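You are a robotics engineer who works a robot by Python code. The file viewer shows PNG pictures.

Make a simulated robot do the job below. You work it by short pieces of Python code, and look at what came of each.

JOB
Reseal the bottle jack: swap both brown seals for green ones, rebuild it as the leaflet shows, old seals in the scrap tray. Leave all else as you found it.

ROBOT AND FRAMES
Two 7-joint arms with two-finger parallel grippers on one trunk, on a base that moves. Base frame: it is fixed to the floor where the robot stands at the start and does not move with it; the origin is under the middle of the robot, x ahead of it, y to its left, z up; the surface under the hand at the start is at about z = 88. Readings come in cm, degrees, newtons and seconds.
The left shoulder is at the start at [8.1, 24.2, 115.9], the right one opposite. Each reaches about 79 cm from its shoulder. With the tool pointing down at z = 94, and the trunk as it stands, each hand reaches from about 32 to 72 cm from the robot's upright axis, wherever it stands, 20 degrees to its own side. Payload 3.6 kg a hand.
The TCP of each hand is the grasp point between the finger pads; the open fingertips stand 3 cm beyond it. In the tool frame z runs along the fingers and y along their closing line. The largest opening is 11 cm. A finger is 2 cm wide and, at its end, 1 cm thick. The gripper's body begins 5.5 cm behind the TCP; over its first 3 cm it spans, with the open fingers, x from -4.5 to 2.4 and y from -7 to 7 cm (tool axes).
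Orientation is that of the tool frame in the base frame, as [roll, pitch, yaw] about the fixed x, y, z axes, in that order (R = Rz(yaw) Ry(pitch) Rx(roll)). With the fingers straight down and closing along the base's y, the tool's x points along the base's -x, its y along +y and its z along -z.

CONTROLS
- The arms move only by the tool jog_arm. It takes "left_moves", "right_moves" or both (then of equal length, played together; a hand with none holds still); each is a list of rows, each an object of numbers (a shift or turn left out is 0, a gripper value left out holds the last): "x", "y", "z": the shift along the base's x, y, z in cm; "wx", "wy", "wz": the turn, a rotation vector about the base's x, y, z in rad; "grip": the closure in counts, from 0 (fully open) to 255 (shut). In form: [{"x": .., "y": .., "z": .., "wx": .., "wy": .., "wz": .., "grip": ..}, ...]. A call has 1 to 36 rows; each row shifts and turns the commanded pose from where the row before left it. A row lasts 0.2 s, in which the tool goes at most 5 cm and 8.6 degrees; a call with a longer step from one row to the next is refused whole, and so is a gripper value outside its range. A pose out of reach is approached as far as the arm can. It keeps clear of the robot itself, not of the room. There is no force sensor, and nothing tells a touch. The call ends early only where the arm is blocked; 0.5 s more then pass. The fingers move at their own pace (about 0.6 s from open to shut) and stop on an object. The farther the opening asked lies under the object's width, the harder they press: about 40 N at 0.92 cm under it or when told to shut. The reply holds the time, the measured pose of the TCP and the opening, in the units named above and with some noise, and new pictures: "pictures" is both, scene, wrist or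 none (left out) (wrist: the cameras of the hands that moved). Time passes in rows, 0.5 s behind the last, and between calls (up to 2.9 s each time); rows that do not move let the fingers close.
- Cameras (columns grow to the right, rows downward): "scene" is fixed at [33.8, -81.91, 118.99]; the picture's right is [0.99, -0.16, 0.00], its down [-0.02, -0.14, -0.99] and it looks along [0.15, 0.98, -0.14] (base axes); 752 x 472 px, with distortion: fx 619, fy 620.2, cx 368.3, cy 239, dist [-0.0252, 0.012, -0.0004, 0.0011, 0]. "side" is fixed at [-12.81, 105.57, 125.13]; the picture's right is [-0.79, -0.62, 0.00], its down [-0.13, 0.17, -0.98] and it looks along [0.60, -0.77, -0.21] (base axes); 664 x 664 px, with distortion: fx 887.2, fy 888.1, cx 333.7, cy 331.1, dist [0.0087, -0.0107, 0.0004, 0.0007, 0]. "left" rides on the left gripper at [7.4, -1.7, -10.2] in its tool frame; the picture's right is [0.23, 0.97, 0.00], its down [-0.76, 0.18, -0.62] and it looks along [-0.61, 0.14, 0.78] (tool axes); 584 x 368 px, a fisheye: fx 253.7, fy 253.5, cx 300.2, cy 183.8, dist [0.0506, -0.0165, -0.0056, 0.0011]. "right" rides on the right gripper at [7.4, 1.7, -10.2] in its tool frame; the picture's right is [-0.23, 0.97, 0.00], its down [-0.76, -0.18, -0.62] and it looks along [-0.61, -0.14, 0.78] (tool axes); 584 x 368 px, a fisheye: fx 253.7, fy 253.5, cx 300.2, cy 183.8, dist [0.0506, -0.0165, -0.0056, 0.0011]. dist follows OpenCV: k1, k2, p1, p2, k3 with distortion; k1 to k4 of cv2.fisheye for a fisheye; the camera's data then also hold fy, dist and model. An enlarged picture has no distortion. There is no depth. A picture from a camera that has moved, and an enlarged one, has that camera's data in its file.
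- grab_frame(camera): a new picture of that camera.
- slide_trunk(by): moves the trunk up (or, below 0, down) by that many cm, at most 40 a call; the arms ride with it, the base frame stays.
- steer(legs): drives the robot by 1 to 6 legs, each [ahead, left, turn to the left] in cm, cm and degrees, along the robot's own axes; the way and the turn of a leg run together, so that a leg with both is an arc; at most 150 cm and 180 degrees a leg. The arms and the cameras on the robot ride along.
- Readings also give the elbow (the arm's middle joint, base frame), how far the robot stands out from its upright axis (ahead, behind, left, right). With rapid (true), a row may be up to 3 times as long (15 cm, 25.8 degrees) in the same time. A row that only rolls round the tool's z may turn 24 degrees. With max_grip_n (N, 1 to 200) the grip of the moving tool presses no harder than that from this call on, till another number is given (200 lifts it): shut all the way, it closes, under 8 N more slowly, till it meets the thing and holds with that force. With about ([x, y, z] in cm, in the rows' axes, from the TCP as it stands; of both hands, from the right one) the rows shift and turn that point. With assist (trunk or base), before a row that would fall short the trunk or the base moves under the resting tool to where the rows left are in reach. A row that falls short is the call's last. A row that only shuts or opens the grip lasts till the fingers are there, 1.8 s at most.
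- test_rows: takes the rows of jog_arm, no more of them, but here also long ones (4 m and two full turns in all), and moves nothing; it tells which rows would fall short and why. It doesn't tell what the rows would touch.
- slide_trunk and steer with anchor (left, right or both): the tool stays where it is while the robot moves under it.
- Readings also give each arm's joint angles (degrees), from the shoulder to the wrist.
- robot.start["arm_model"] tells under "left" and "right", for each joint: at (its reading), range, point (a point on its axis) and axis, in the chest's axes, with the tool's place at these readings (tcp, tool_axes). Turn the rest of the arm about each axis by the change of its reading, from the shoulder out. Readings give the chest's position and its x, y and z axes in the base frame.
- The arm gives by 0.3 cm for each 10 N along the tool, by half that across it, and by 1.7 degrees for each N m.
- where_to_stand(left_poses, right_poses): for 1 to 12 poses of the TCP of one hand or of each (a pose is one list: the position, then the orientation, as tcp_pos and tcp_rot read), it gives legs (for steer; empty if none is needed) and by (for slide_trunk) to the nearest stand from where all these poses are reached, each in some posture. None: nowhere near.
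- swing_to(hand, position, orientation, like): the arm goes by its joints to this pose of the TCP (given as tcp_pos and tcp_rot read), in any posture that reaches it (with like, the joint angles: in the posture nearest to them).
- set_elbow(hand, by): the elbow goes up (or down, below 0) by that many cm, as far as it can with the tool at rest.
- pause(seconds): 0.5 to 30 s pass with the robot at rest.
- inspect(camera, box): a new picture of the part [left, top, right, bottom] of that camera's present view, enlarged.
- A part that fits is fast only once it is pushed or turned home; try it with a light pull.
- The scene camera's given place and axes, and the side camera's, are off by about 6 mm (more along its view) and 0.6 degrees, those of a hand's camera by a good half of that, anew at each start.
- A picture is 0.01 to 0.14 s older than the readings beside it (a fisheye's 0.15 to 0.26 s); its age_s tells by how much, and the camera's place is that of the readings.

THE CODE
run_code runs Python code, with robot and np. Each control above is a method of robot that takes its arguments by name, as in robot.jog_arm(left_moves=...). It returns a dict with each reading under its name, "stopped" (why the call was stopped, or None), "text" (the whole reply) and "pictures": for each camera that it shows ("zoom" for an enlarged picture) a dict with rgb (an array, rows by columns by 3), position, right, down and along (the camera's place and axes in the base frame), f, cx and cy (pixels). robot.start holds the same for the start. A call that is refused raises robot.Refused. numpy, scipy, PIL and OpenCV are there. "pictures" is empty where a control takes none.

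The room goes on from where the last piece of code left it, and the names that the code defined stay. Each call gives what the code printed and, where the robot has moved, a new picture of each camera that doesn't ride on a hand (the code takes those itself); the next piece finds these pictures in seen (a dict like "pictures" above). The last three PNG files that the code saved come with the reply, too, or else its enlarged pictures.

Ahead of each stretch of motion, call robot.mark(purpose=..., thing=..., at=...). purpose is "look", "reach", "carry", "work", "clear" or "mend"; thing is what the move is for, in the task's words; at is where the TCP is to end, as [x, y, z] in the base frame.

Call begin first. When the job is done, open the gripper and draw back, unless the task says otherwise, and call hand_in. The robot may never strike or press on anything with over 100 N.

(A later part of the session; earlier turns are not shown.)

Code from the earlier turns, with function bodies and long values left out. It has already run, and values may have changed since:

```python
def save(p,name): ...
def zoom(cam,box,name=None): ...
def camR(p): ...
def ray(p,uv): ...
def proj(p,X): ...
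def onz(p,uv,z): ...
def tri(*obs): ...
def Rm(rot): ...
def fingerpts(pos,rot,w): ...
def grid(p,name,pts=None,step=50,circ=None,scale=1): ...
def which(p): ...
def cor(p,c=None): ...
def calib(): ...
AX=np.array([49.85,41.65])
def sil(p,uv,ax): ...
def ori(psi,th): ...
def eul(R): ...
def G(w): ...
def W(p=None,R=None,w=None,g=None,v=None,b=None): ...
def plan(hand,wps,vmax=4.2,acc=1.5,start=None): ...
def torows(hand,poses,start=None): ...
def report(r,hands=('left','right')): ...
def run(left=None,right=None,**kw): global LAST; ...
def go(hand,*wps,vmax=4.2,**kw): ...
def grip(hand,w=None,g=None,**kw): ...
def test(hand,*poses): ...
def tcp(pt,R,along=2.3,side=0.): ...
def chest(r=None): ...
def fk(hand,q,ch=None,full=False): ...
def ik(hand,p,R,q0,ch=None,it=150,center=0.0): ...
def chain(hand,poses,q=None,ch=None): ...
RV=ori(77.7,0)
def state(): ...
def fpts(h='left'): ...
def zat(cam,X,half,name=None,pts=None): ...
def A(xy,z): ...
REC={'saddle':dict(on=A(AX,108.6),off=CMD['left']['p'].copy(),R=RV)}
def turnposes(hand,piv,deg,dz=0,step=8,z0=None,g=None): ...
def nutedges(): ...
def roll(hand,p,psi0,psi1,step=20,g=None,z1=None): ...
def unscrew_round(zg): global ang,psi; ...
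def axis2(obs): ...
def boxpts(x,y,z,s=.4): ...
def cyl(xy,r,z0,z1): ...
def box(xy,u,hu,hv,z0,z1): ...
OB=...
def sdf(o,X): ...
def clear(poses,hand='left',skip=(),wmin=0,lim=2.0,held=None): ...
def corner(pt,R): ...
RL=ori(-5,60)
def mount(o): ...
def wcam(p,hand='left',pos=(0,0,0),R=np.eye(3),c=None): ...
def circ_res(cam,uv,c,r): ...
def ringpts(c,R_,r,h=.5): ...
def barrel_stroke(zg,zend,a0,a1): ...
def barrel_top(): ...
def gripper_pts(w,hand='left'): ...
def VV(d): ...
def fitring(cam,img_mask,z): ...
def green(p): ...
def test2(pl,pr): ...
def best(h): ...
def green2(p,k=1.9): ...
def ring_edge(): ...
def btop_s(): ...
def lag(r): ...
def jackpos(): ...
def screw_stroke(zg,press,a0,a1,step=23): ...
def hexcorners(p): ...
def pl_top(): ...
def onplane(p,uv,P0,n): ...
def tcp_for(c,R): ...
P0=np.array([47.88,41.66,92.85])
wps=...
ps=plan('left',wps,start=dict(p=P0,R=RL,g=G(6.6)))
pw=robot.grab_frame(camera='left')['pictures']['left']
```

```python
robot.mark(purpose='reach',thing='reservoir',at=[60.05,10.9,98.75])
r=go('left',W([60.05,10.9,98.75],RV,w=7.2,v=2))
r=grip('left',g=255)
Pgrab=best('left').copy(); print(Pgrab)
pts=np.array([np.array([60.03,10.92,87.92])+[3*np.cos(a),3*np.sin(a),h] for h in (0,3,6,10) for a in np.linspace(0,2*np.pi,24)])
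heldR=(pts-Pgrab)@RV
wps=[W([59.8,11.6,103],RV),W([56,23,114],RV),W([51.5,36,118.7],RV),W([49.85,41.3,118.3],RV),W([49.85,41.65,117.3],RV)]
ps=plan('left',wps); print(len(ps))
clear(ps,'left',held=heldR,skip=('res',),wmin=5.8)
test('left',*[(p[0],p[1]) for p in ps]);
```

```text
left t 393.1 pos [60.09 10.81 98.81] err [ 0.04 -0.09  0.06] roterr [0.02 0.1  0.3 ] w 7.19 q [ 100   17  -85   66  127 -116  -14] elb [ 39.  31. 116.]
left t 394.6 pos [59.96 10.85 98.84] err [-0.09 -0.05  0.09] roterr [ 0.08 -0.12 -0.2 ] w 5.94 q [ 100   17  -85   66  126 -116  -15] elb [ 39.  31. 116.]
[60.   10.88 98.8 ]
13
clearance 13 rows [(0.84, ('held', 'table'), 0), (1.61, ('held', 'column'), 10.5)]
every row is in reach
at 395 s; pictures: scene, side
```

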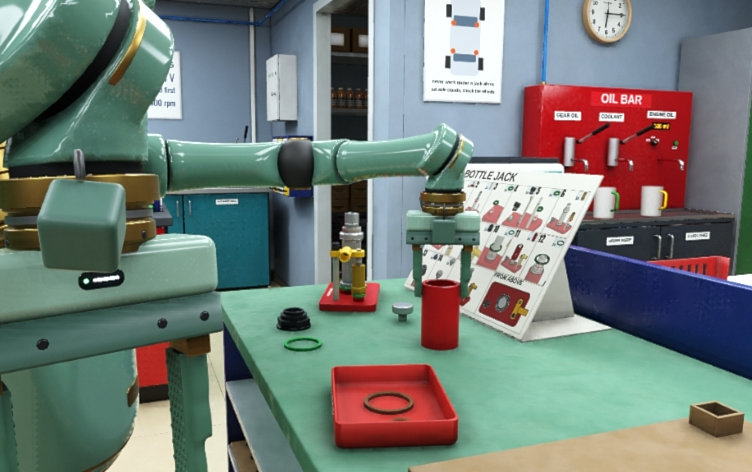

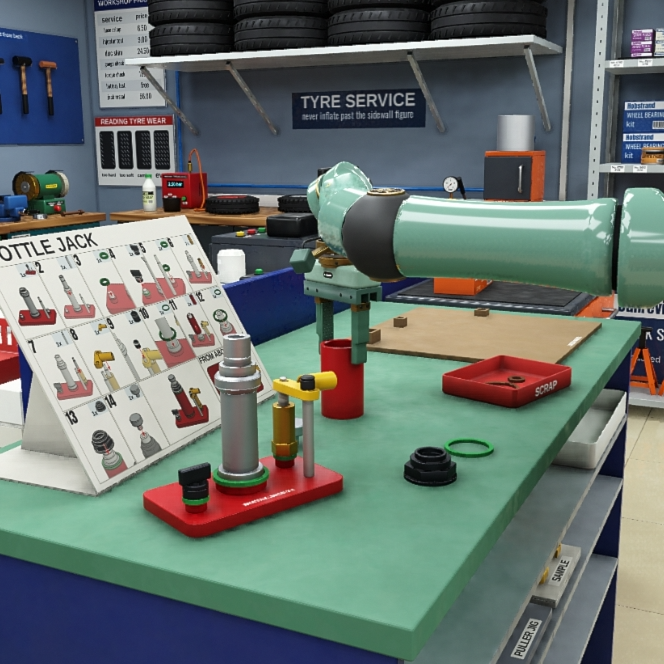

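```python
robot.mark(purpose='carry',thing='reservoir',at=[49.85,41.65,101.8])
wps=[W([59.8,11.6,103],RV),W([56,23,114],RV),W([51.5,36,118.9],RV),W([49.88,41.4,118.5],RV),W([49.85,41.65,117.0],RV,v=1.5),W([49.85,41.65,114.3],RV,v=1.5)]
ps=plan('left',wps); clear(ps,'left',held=heldR,skip=('res','table'),wmin=5.8)
r=go('left',*wps)
print(best('left'))
pb=zat('side',[49.85,41.65,106],8.5,'b.png')
pa=zat('scene',[49.85,41.65,106],13,'a.png')
```

```text
clearance 15 rows [(1.13, ('held', 'column'), 14)]
left t 398.0 pos [ 49.76  41.71 114.27] err [-0.09  0.06 -0.03] roterr [ 0.08 -0.12  0.3 ] w 5.94 q [ 133   61 -104   84  155 -135  -28] elb [ 23.  50. 125.]
[ 49.8   41.68 114.28]
at 398 s; pictures: scene, side, b.png, a.png
```

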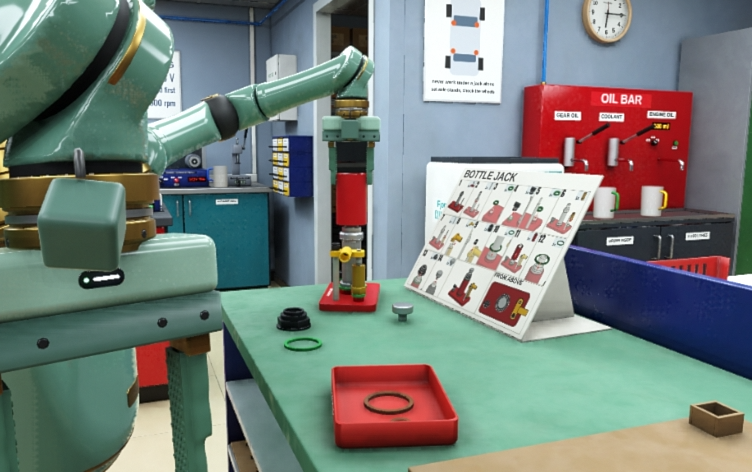

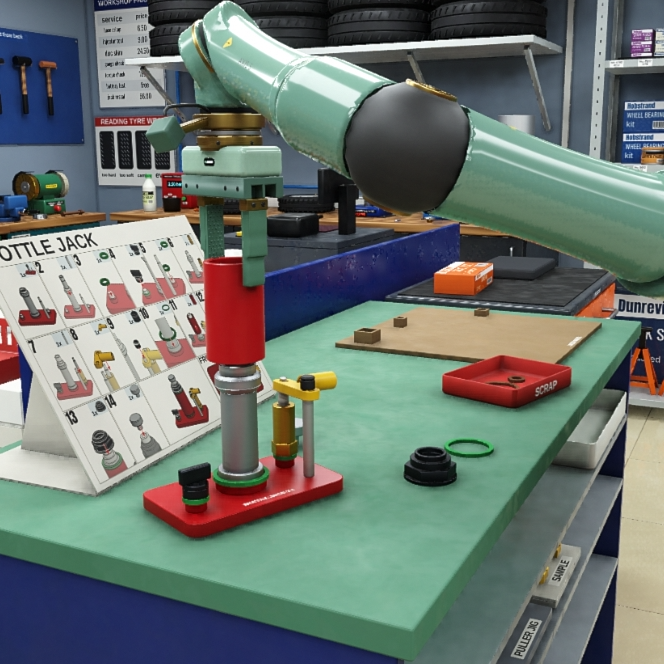

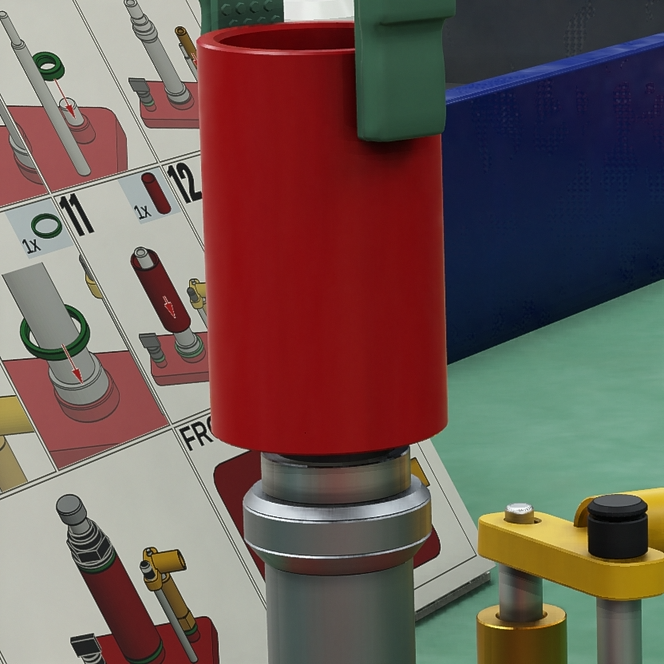

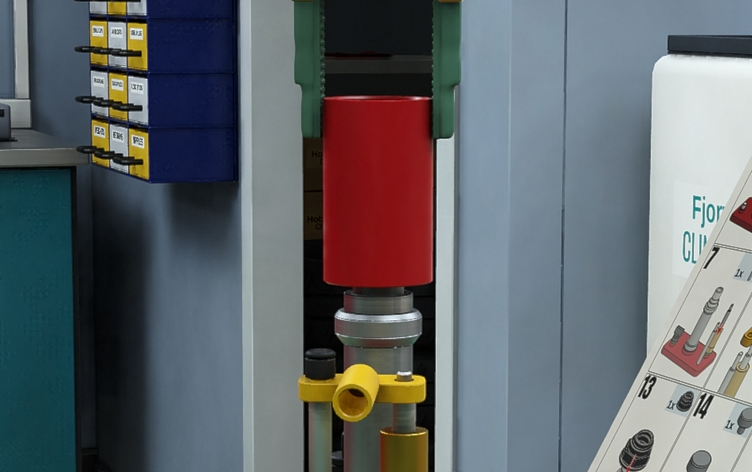

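```python
pb=zat('side',[49.85,41.65,102.5],3.8,'b.png')
pa=zat('scene',[49.85,41.65,102.5],3.5,'a.png')
```

```text
at 398 s; pictures: b.png, a.png
```

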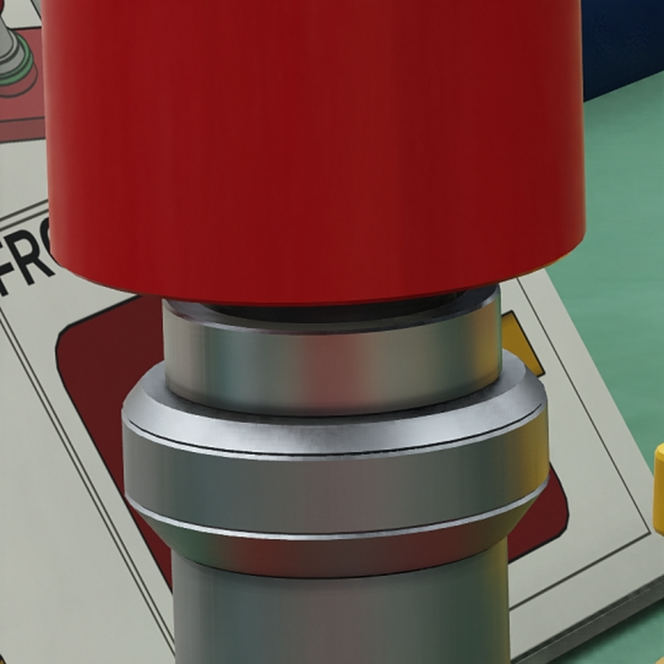

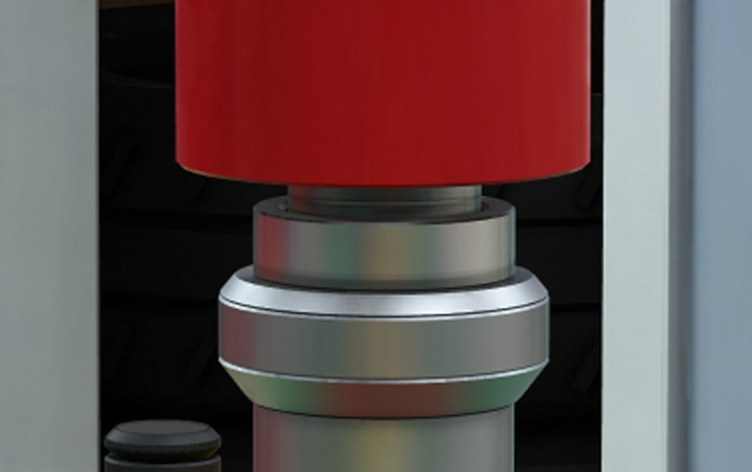

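```python
XR=[49.85,41.44]
r=go('left',W([*XR,113.2],RV,v=0.6),W([*XR,111.0],RV,v=0.7),W([*XR,103.2],RV,v=2.0))
print(best('left'),jackpos())
pb=zat('side',[49.85,41.65,92],4.5,'b.png')
pa=zat('scene',[49.85,41.65,96],8,'a.png')
pz=zoom('left',[220,60,380,220],'c.png')
```

```text
left t 400.4 pos [ 49.69  41.35 103.32] err [-0.16 -0.09  0.12] roterr [ 0.08 -0.12  0.3 ] w 5.94 q [ 116   67 -100   93  136 -117  -36] elb [ 23.  52. 120.]
[ 49.77  41.39 103.26] (120, 51)
at 400 s; pictures: scene, side, b.png, a.png, c.png
```

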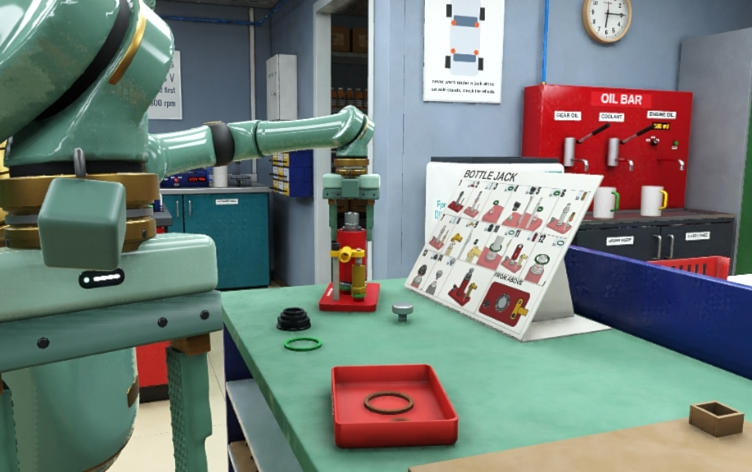

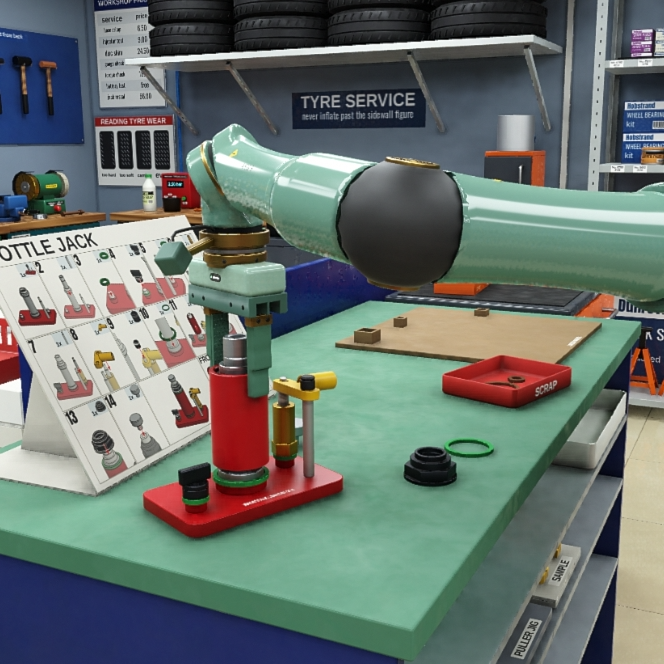

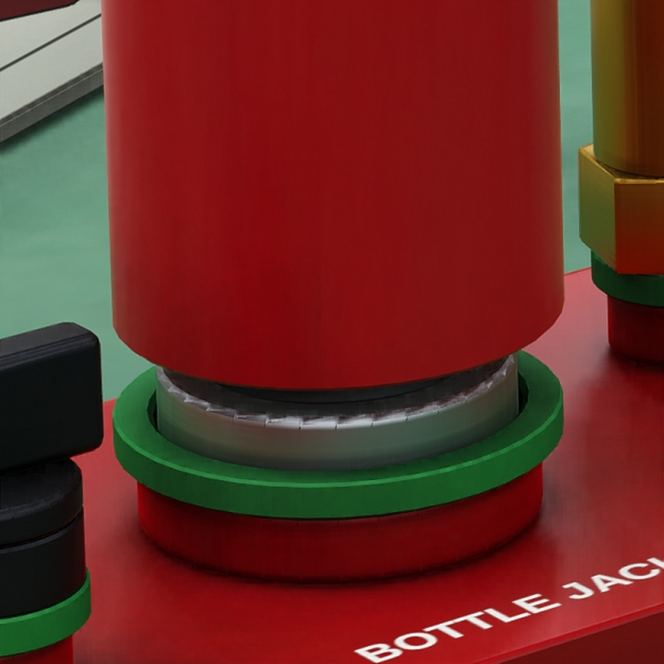

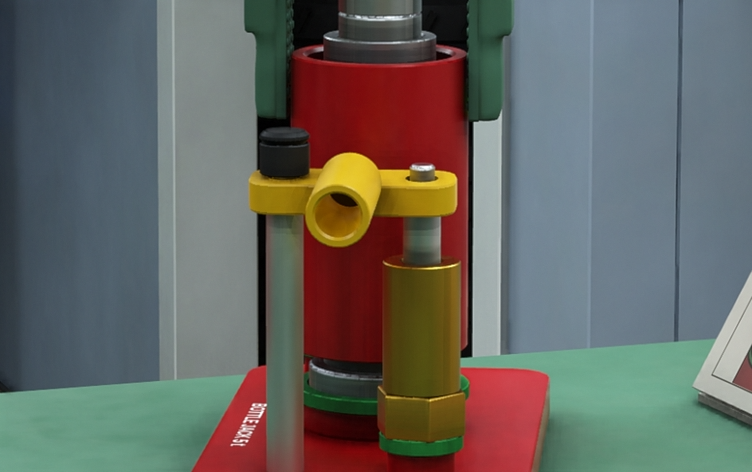

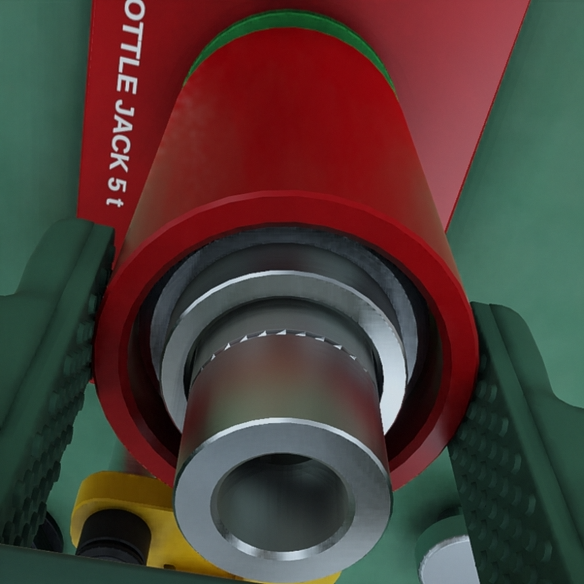

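```python
XR=[49.89,41.48]
robot.mark(purpose='work',thing='reservoir',at=[*XR,101.8])
r=go('left',W([*XR,101.25],RV,v=0.5))
print(best('left'),jackpos())
pb=zat('side',[49.85,41.65,92],4.5,'b.png')
pa=zat('scene',[49.85,41.65,96],8,'a.png')
pc=zat('side',[49.85,41.65,102.5],4.5,'c.png')
```

```text
left t 401.6 pos [ 49.88  41.5  102.  ] err [-0.01  0.02  0.75] roterr [-0.  -0.   0.4] w 5.94 q [ 114   67  -99   93  134 -115  -38] elb [ 23.  52. 119.]
[ 49.89  41.49 101.62] (120, 51)
at 402 s; pictures: scene, side, b.png, a.png, c.png
```

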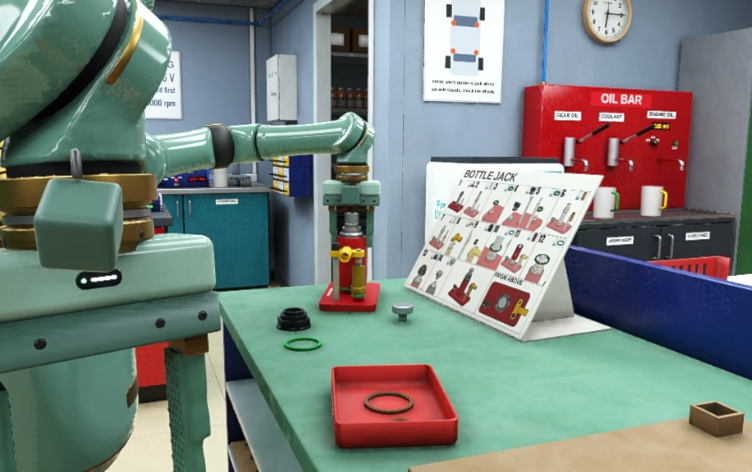

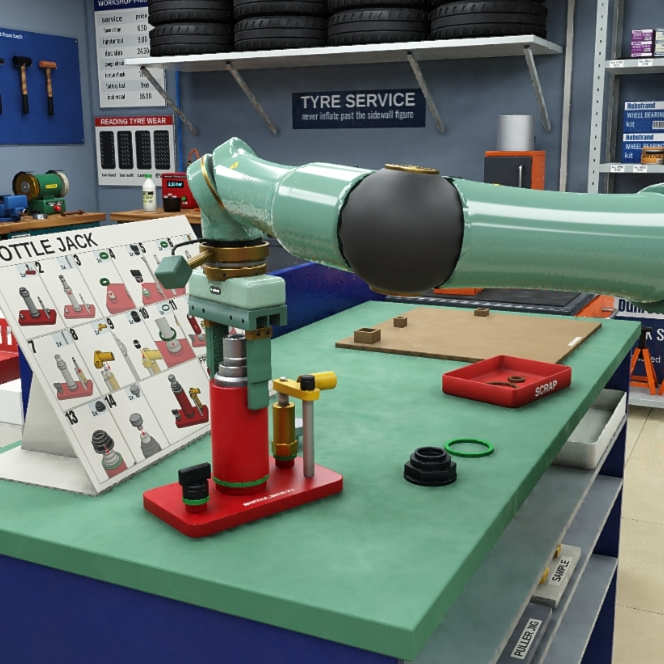

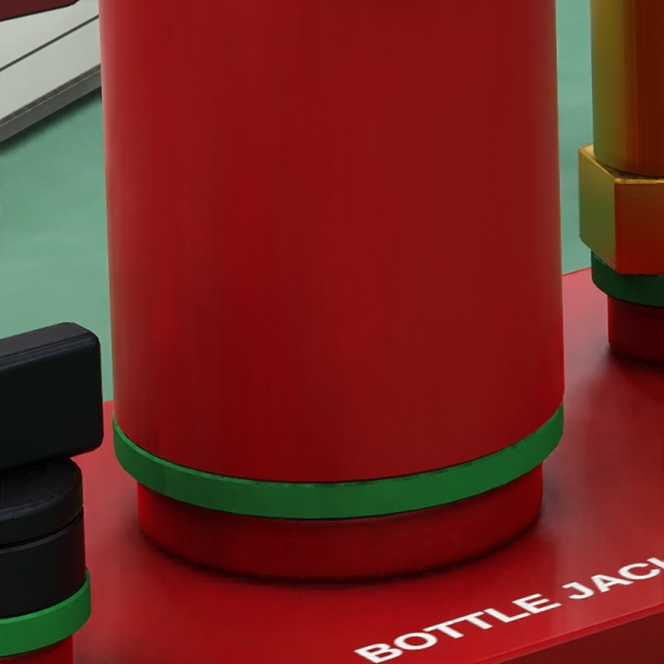

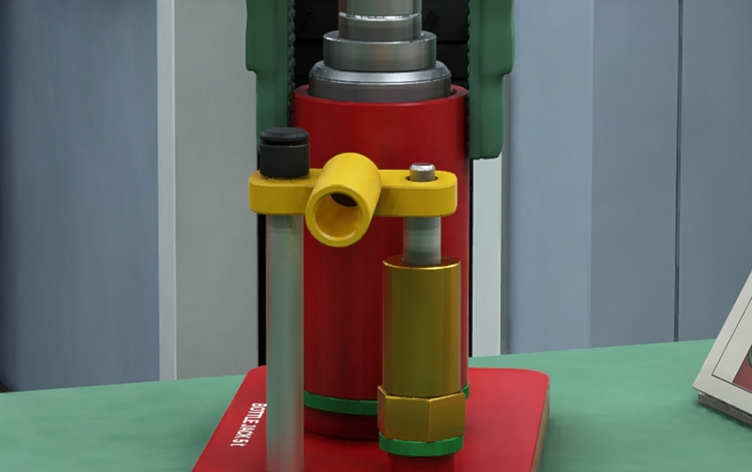

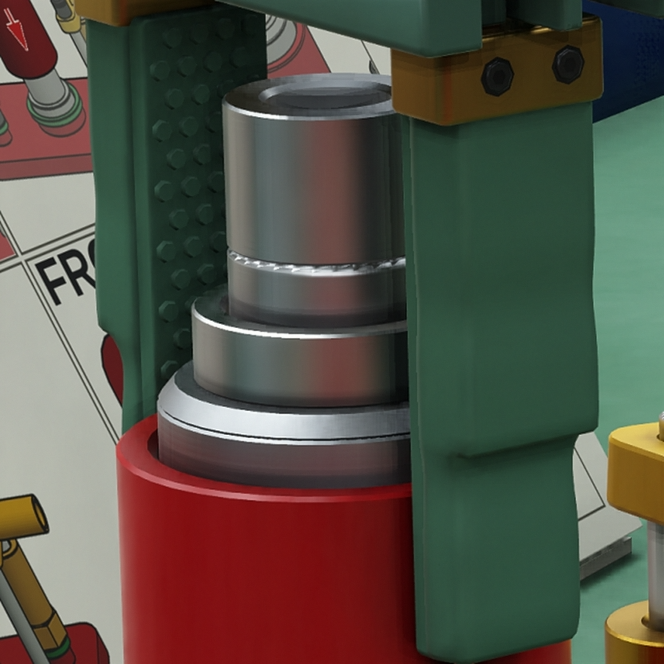

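```python
OB['res']=[cyl(AX,3,90.4,101.1)]
wps=[W([49.85,41.3,106.5],RV,w=7.2),W([47.5,34,108.8],RV),W([41,19,102],RV),W([38.7,13.6,96],RV),W([38.6,13.3,93.2],RV)]
ps=plan('left',wps,start=dict(p=np.array([*XR,101.9]),R=RV,g=G(7.2))); clear(ps,'left')
test('left',*[(p[0],p[1]) for p in ps])
robot.mark(purpose='clear',thing='reservoir',at=[49.85,41.3,106.5])
r=go('left',W([*XR,101.9],RV,w=7.2))
robot.mark(purpose='reach',thing='top seal',at=[38.6,13.3,91.05])
r=go('left',*wps)
pz=zoom('left',[220,50,380,210],'c.png')
c=wcam(pz,'left',best('left'),RV)
print(best('left'),fitring(c,green2(pz,2.0),88.35))
pb=zat('side',[49.85,41.65,98],10,'b.png')
pa=zat('scene',[38.6,13.3,90],5,'a.png')
```

```text
clearance 13 rows [(0.53, ('finger', 'res'), 0), (1.1, ('finger', 'column'), 0), (1.76, ('finger', 'topseal'), 12)]
every row is in reach
left t 402.6 pos [ 49.84  41.38 101.94] err [-0.05 -0.1   0.04] roterr [-0.  -0.   0.4] w 7.17 q [ 115   67  -99   94  134 -115  -37] elb [ 23.  52. 119.]
left t 405.8 pos [38.46 13.54 93.45] err [-0.14  0.24  0.25] roterr [-0.  -0.   0.4] w 7.17 q [ 109   38 -106  127  117  -93   13] elb [ 35.  41. 119.]
[38.53 13.42 93.33] (array([38.54, 13.48,  3.  ]), np.float64(0.0159756556430235))
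at 406 s; pictures: scene, side, c.png, b.png, a.png
```

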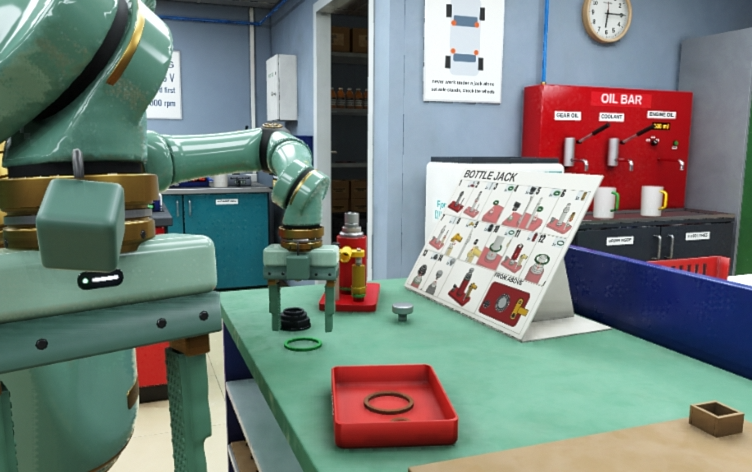

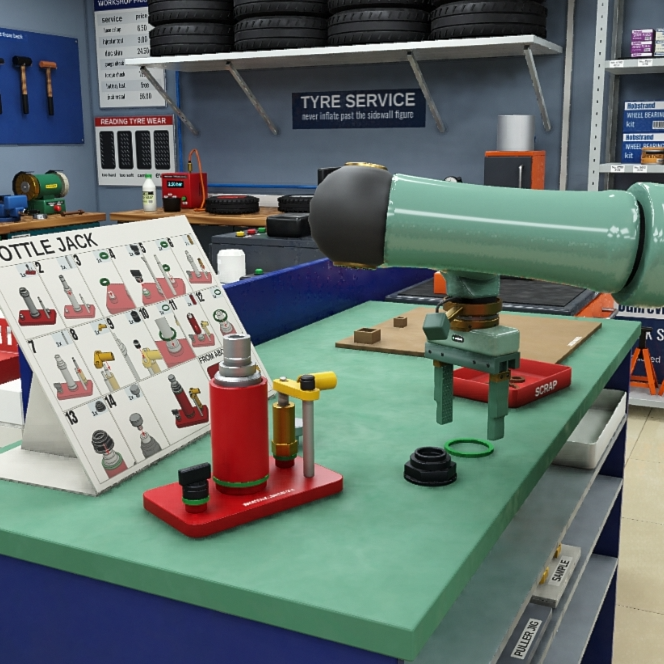

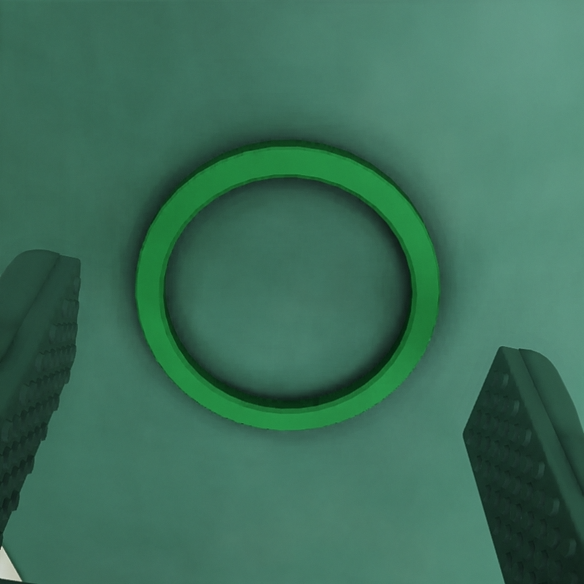

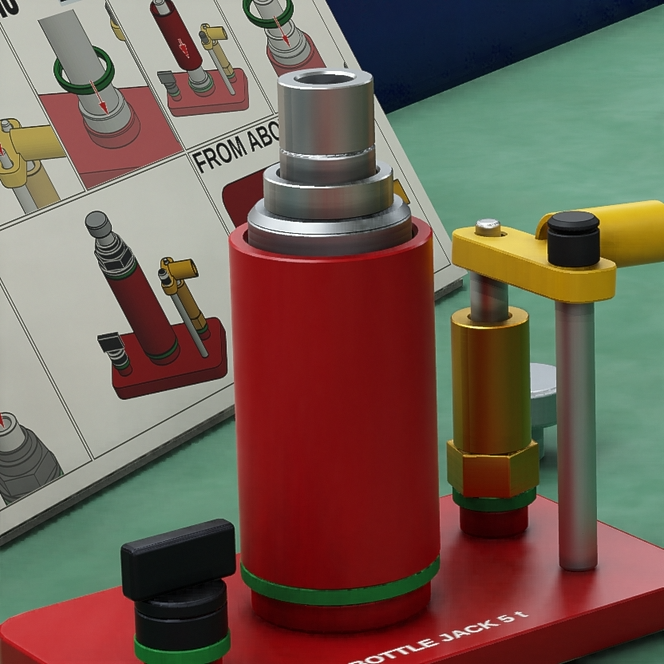

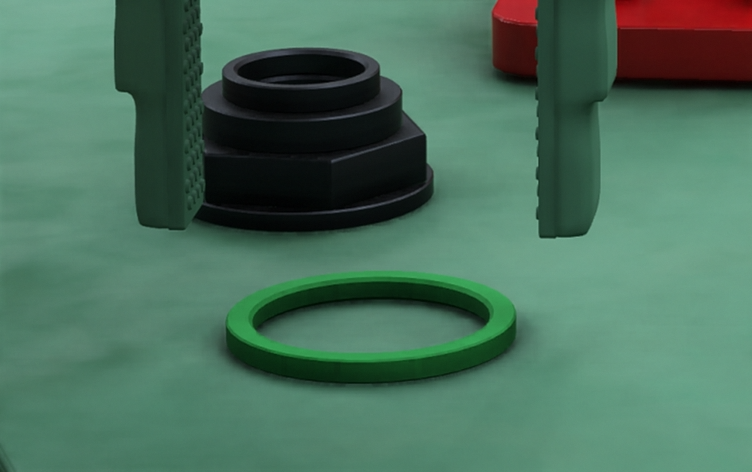

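```python
r=go('left',W([38.6,13.38,91.02],RV,w=6.9,v=1.2))
pa=zat('scene',[38.6,13.3,90],5,'a.png')
r=grip('left',g=255)
Pgrab=best('left').copy(); print(Pgrab)
pb=zat('scene',[38.6,13.3,90],5,'b.png')
pz=zoom('left',[220,70,380,230],'c.png')
```

```text
left t 406.7 pos [38.5  13.51 91.26] err [-0.1   0.13  0.24] roterr [-0.02 -0.1   0.  ] w 6.84 q [ 106   38 -107  126  113  -92   13] elb [ 34.  41. 117.]
left t 407.8 pos [38.53 13.46 91.17] err [-0.07  0.08  0.15] roterr [-0.02 -0.1   0.  ] w 5.87 q [ 106   38 -106  126  113  -92   12] elb [ 34.  41. 117.]
[38.56 13.42 91.09]
at 408 s; pictures: scene, side, a.png, b.png, c.png
```

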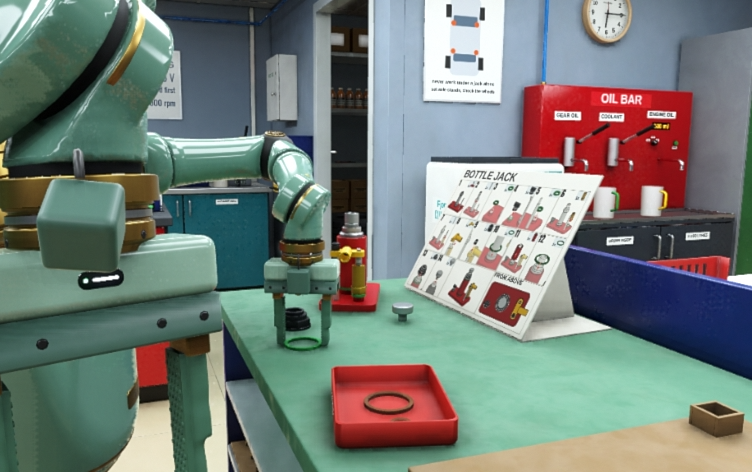

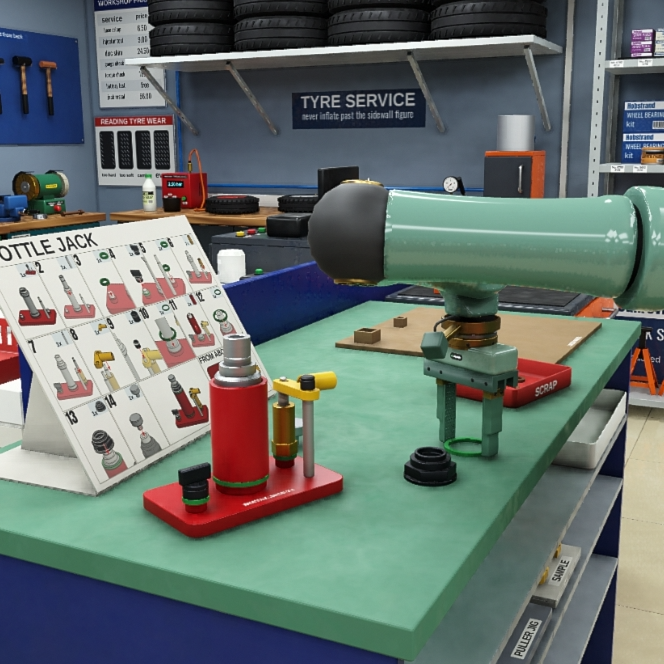

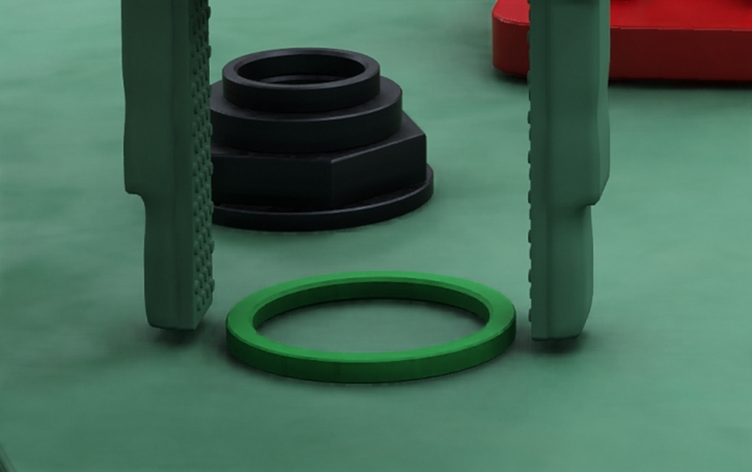

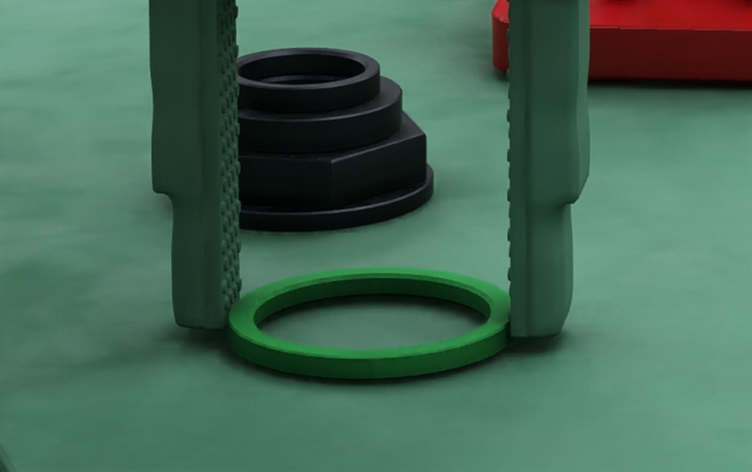

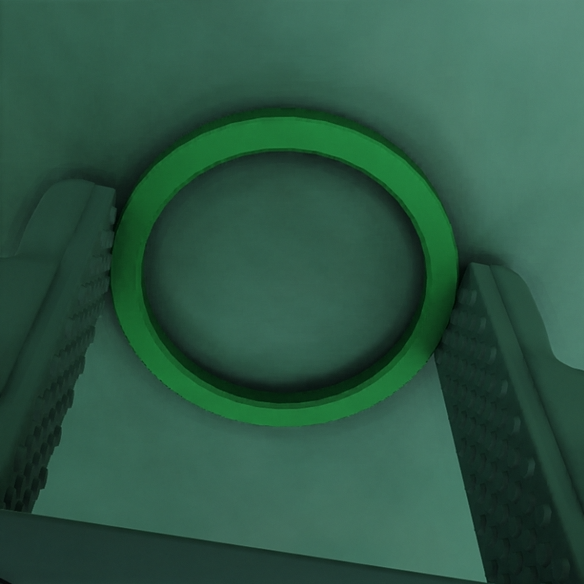

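```python
pts=np.array([np.array([38.58,13.45,87.98])+[3*np.cos(a),3*np.sin(a),h] for h in (0,.5) for a in np.linspace(0,2*np.pi,24)])
heldT=(pts-Pgrab)@RV
OB.pop('topseal',None)
wps=[W([39,14.5,96],RV),W([43,24,105.5],RV),W([48.3,36.5,110.7],RV),W([49.8,41.3,110.3],RV),W([49.88,41.62,108.6],RV,v=1.6),W([49.88,41.62,105.3],RV,v=1.6)]
ps=plan('left',wps); clear(ps,'left',held=heldT,skip=('table',),wmin=5.8)
test('left',*[(p[0],p[1]) for p in ps])
robot.mark(purpose='carry',thing='top seal',at=[49.88,41.62,104.15])
r=go('left',*wps)
print(best('left'))
pb=zat('side',[49.85,41.65,102.5],4.5,'b.png')
pa=zat('scene',[49.85,41.65,102.5],3.5,'a.png')
pz=zoom('left',[220,70,380,230],'c.png')
```

```text
clearance 15 rows [(0.72, ('held', 'column'), 14), (0.74, ('finger', 'column'), 14), (1.09, ('held', 'res'), 14), (1.2, ('finger', 'res'), 14)]
every row is in reach
left t 411.3 pos [ 49.87  41.86 105.61] err [-0.01  0.24  0.31] roterr [ 0.   0.  -0.1] w 5.87 q [ 120   66 -100   92  140 -121  -35] elb [ 23.  52. 120.]
[ 49.88  41.74 105.45]
at 411 s; pictures: scene, side, b.png, a.png, c.png
```

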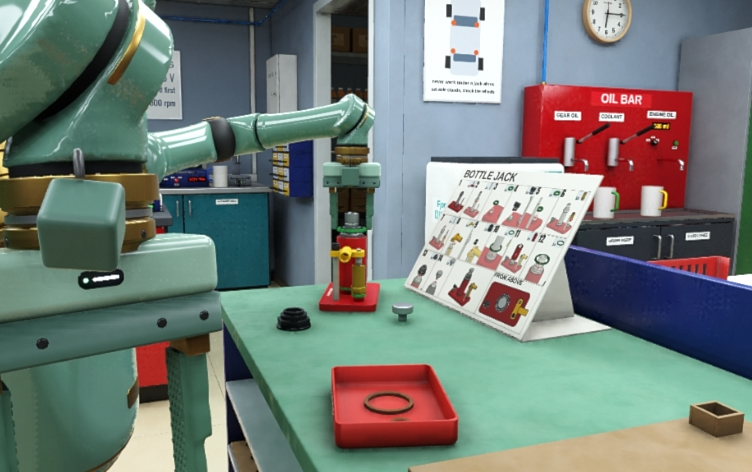

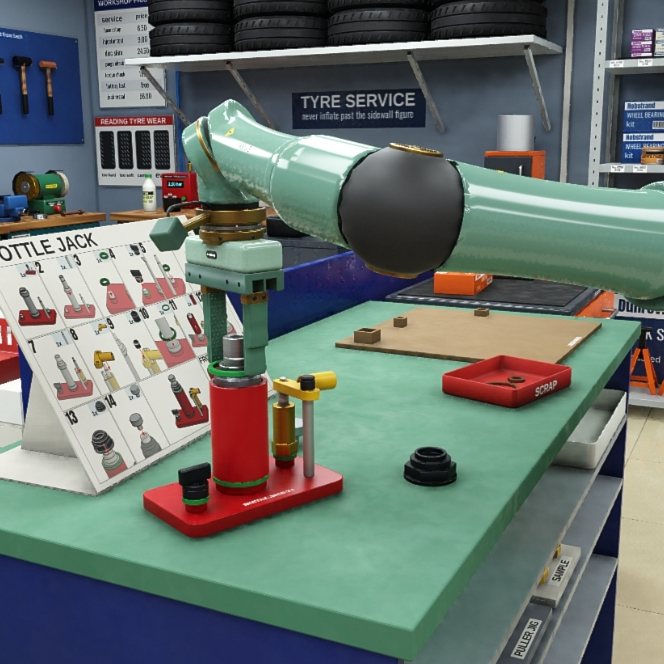

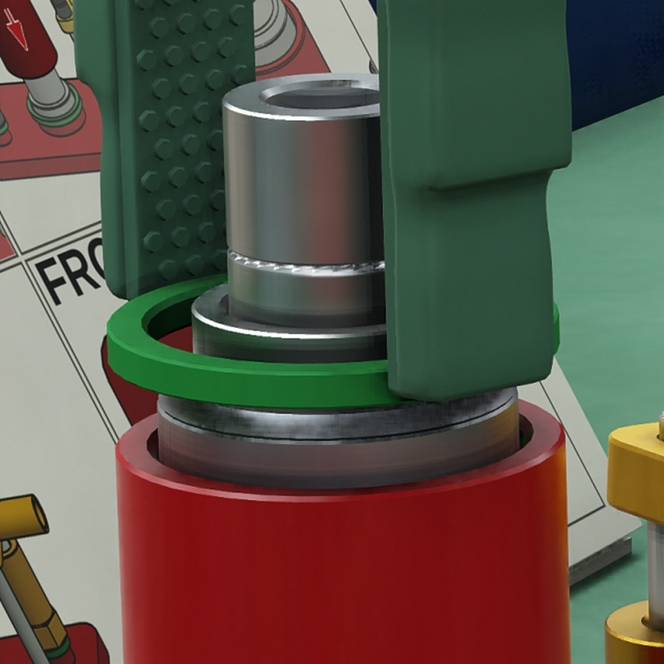

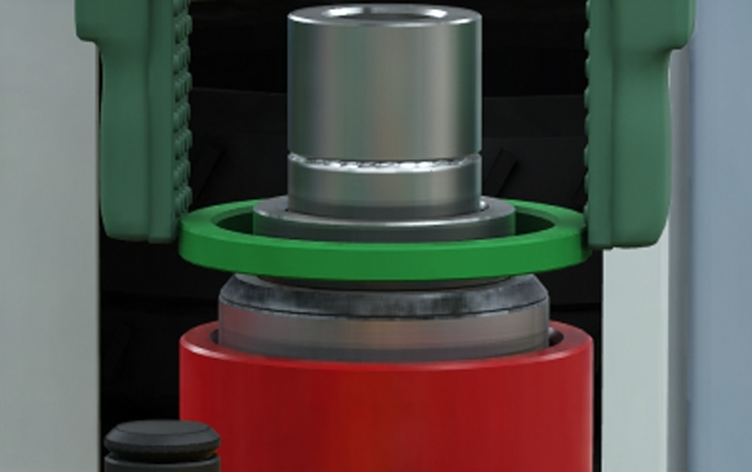

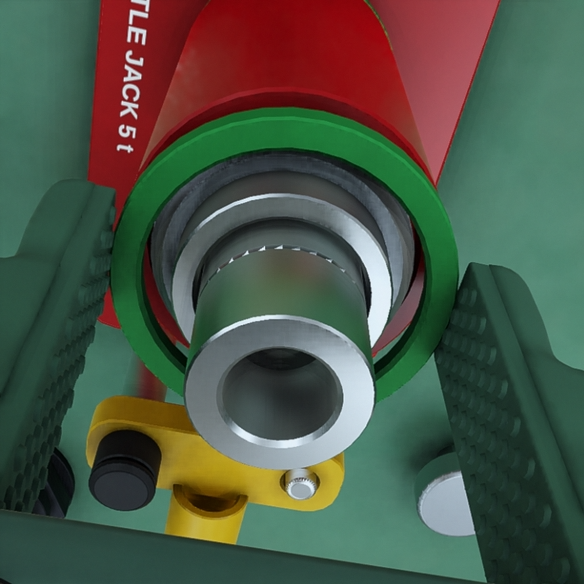

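```python
XT=[49.85,41.57]
robot.mark(purpose='work',thing='top seal',at=[*XT,104.15])
r=go('left',W([*XT,103.65],RV,v=0.5))
print(best('left'),jackpos())
pb=zat('side',[49.85,41.65,102.5],4.5,'b.png')
pa=zat('scene',[49.85,41.65,102.5],3.5,'a.png')
```

```text
left t 412.3 pos [ 49.83  41.55 104.27] err [-0.02 -0.02  0.62] roterr [ 0.08 -0.12 -0.1 ] w 5.87 q [ 118   66 -100   92  138 -119  -36] elb [ 23.  51. 120.]
[ 49.84  41.56 103.96] (120, 51)
at 412 s; pictures: scene, side, b.png, a.png
```

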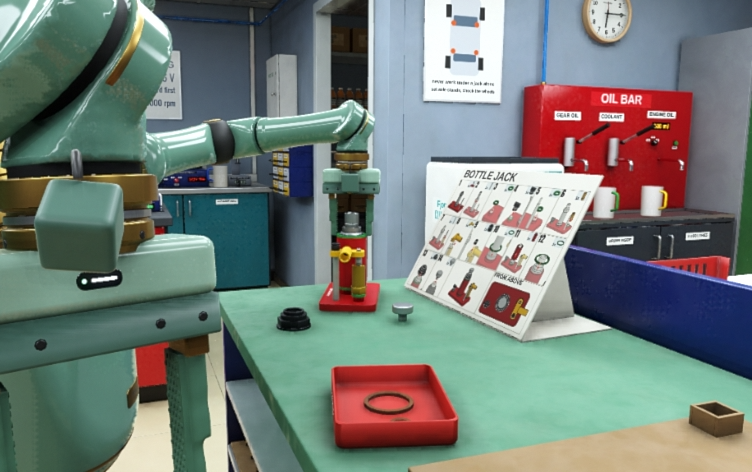

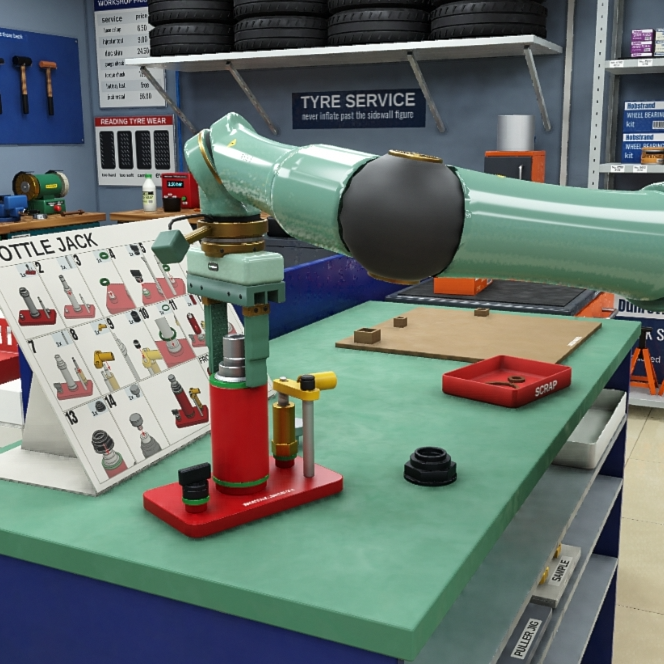

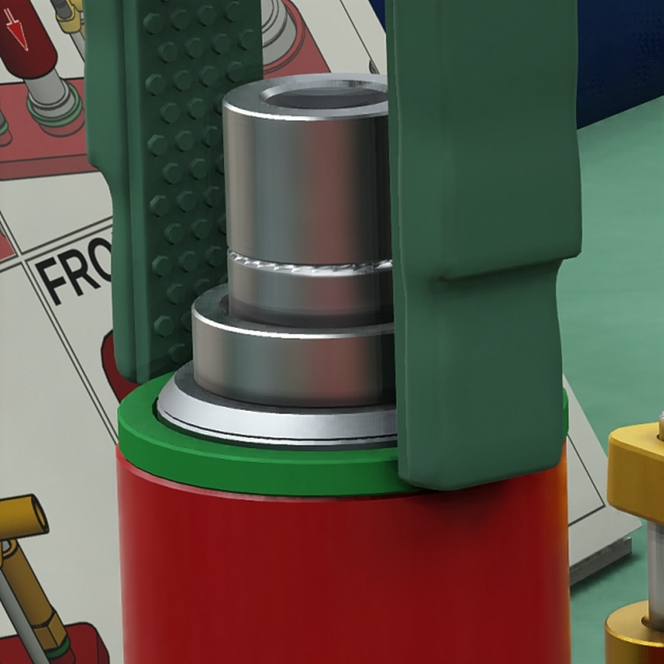

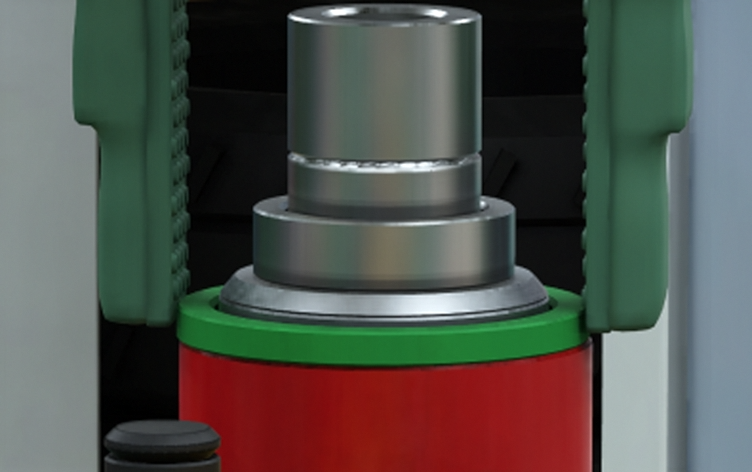

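```python
OB['res']=[cyl(AX,3,90.4,101.6)]
RN2=ori(160,0)
wps=[W([49.8,41.45,108.3],RV,w=7.0),W([47.5,37.5,110],ori(92,0)),W([41,28.5,103.5],ori(135,0)),W([37.6,24.2,97.3],ori(158,0)),W([37.45,23.9,94.8],RN2)]
ps=plan('left',wps,start=dict(p=np.array([*XT,104.1]),R=RV,g=G(7.0))); clear(ps,'left')
test('left',*[(p[0],p[1]) for p in ps])
robot.mark(purpose='clear',thing='top seal',at=[49.8,41.45,108.3])
r=go('left',W([*XT,104.05],RV,w=7.0))
robot.mark(purpose='reach',thing='nut',at=[37.41,23.88,91.85])
r=go('left',*wps)
pz=zoom('left',[220,50,380,210],'c.png')
pb=zat('side',[37.41,23.88,91],5,'b.png')
pa=zat('scene',[37.41,23.88,91],4,'a.png')
print(r['text'])
```

```text
clearance 15 rows [(0.66, ('finger', 'res'), 0), (0.89, ('finger', 'nut'), 14), (1.11, ('finger', 'column'), 0), (1.18, ('finger', 'cap'), 8), (1.23, ('finger', 'yoke'), 8.5), (1.74, ('finger', 'post'), 8)]
every row is in reach
left t 413.2 pos [ 49.77  41.54 104.07] err [-0.08 -0.03  0.02] roterr [0.14 0.17 0.4 ] w 6.96 q [ 118   66 -100   93  138 -119  -36] elb [ 23.  52. 120.]
left t 416.5 pos [37.23 23.94 94.86] err [-0.22  0.04  0.06] roterr [-0.06  0.13  0.1 ] w 6.96 q [ 123   58 -120  133  118  -89   78] elb [ 26.  49. 122.]
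t: 416.5
left_tcp_pos: [37.23, 23.94, 94.86]
left_tcp_rot: [-179.9, -0.1, 160.1]
left_grip_width: 6.96
left_joint angles: [123.4, 58.1, -120.1, 133.4, 118.4, -88.8, 78.1]
left_elbow: [25.79, 49.23, 121.5]
right_tcp_pos: [25.98, -51.97, 104.32]
right_tcp_rot: [-180.0, -4.9, -60.1]
right_grip_width: 7.26
right_joint angles: [115.6, 114.7, -84.0, 126.5, -141.1, 138.9, 18.1]
right_elbow: [-1.76, -53.83, 112.64]
left joints allow a turn about the tool's z of: [260.0, -100.0]
trunk travel left (down, up): [-27.2, 49.1]
robot x, y, heading: [0.03, -0.06, -0.2]
stands out: [42.8, 27.3, 56.4, 60.8]
chest position: [6.37, 0.03, 115.88]
chest axes: [[0.9846, 0.0, -0.1746], [0.0, 1.0, 0.0], [0.1746, 0.0, 0.9846]]
at 417 s; pictures: scene, side, c.png, b.png, a.png
```

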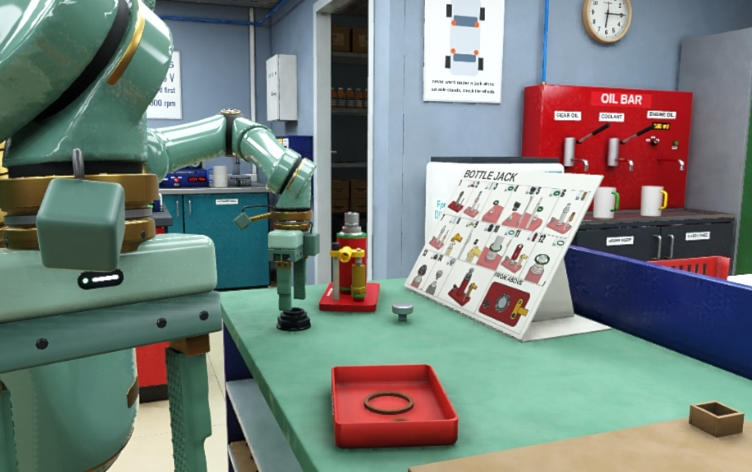

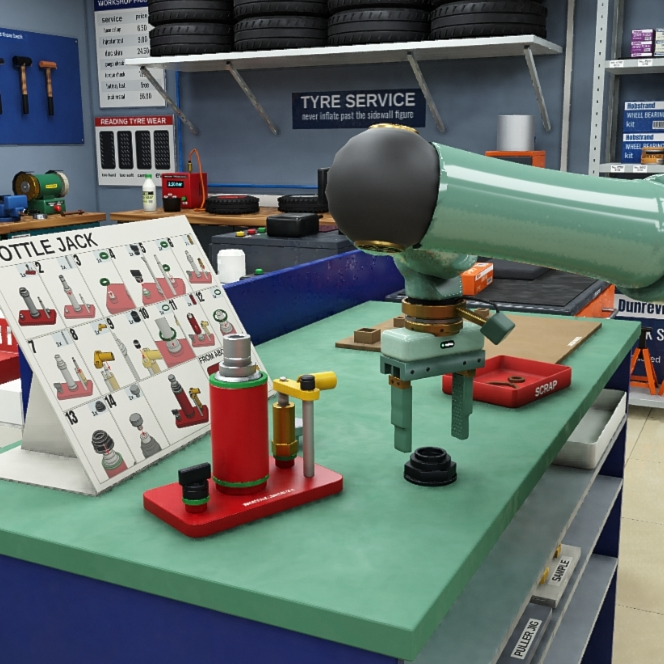

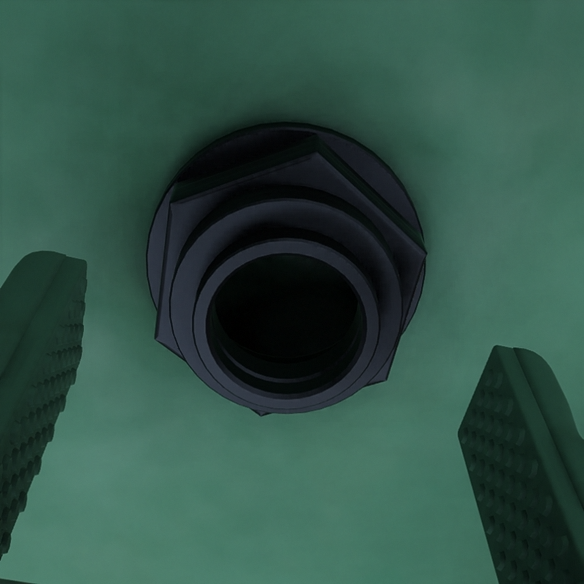

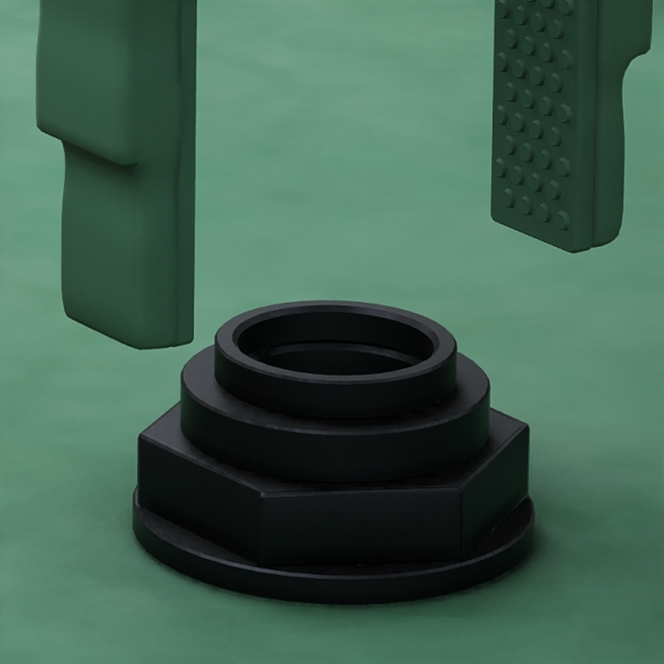

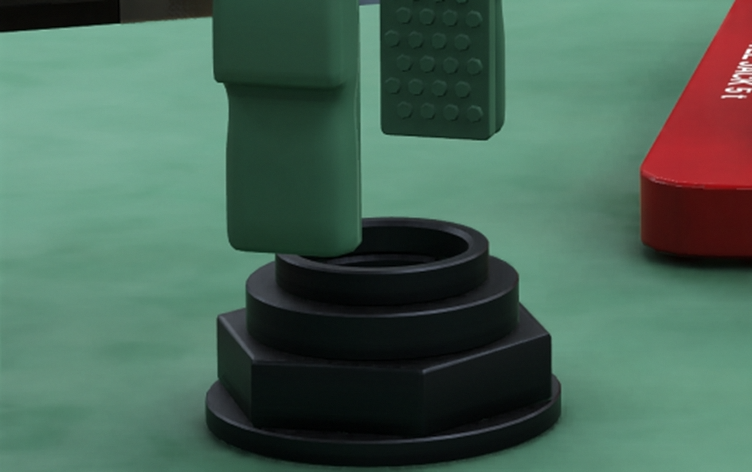

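```python
c=wcam(pz,'left',best('left'),RN2)
uv=[(318,152),(426,256),(386,380),(262,414),(155,338),(172,203)]
def back(c,uv,z):
    d=np.array(c['along'])+np.array(c['right'])*(uv[0]-c['cx'])/c['f']+np.array(c['down'])*(uv[1]-c['cy'])/c['f']
    p=np.array(c['position']); return p+d*(z-p[2])/d[2]
for z in (89.4,89.6,89.8):
    Q=np.array([back(c,u,z)[:2] for u in uv]); cc=Q.mean(0); d=Q-cc
    print(z,cc,np.linalg.norm(d,axis=1),np.degrees(np.arctan2(d[:,1],d[:,0]))%60)
print(best('left'))
print(axis2([(pa,(206,400),(561,400)),(pb,(133,518),(535,520))]))
```

```text
89.4 [37.39 23.9 ] [2.89 2.87 2.88 2.85 2.9  2.87] [41.02 40.43 40.84 41.27 40.86 40.89]
89.6 [37.3  23.92] [2.85 2.83 2.84 2.81 2.86 2.83] [41.02 40.43 40.84 41.27 40.86 40.89]
89.8 [37.2  23.93] [2.82 2.79 2.8  2.78 2.82 2.8 ] [41.02 40.43 40.84 41.27 40.86 40.89]
[37.34 23.92 94.83]
[37.4  23.87]
at 417 s; pictures: none, as the robot has not moved
```

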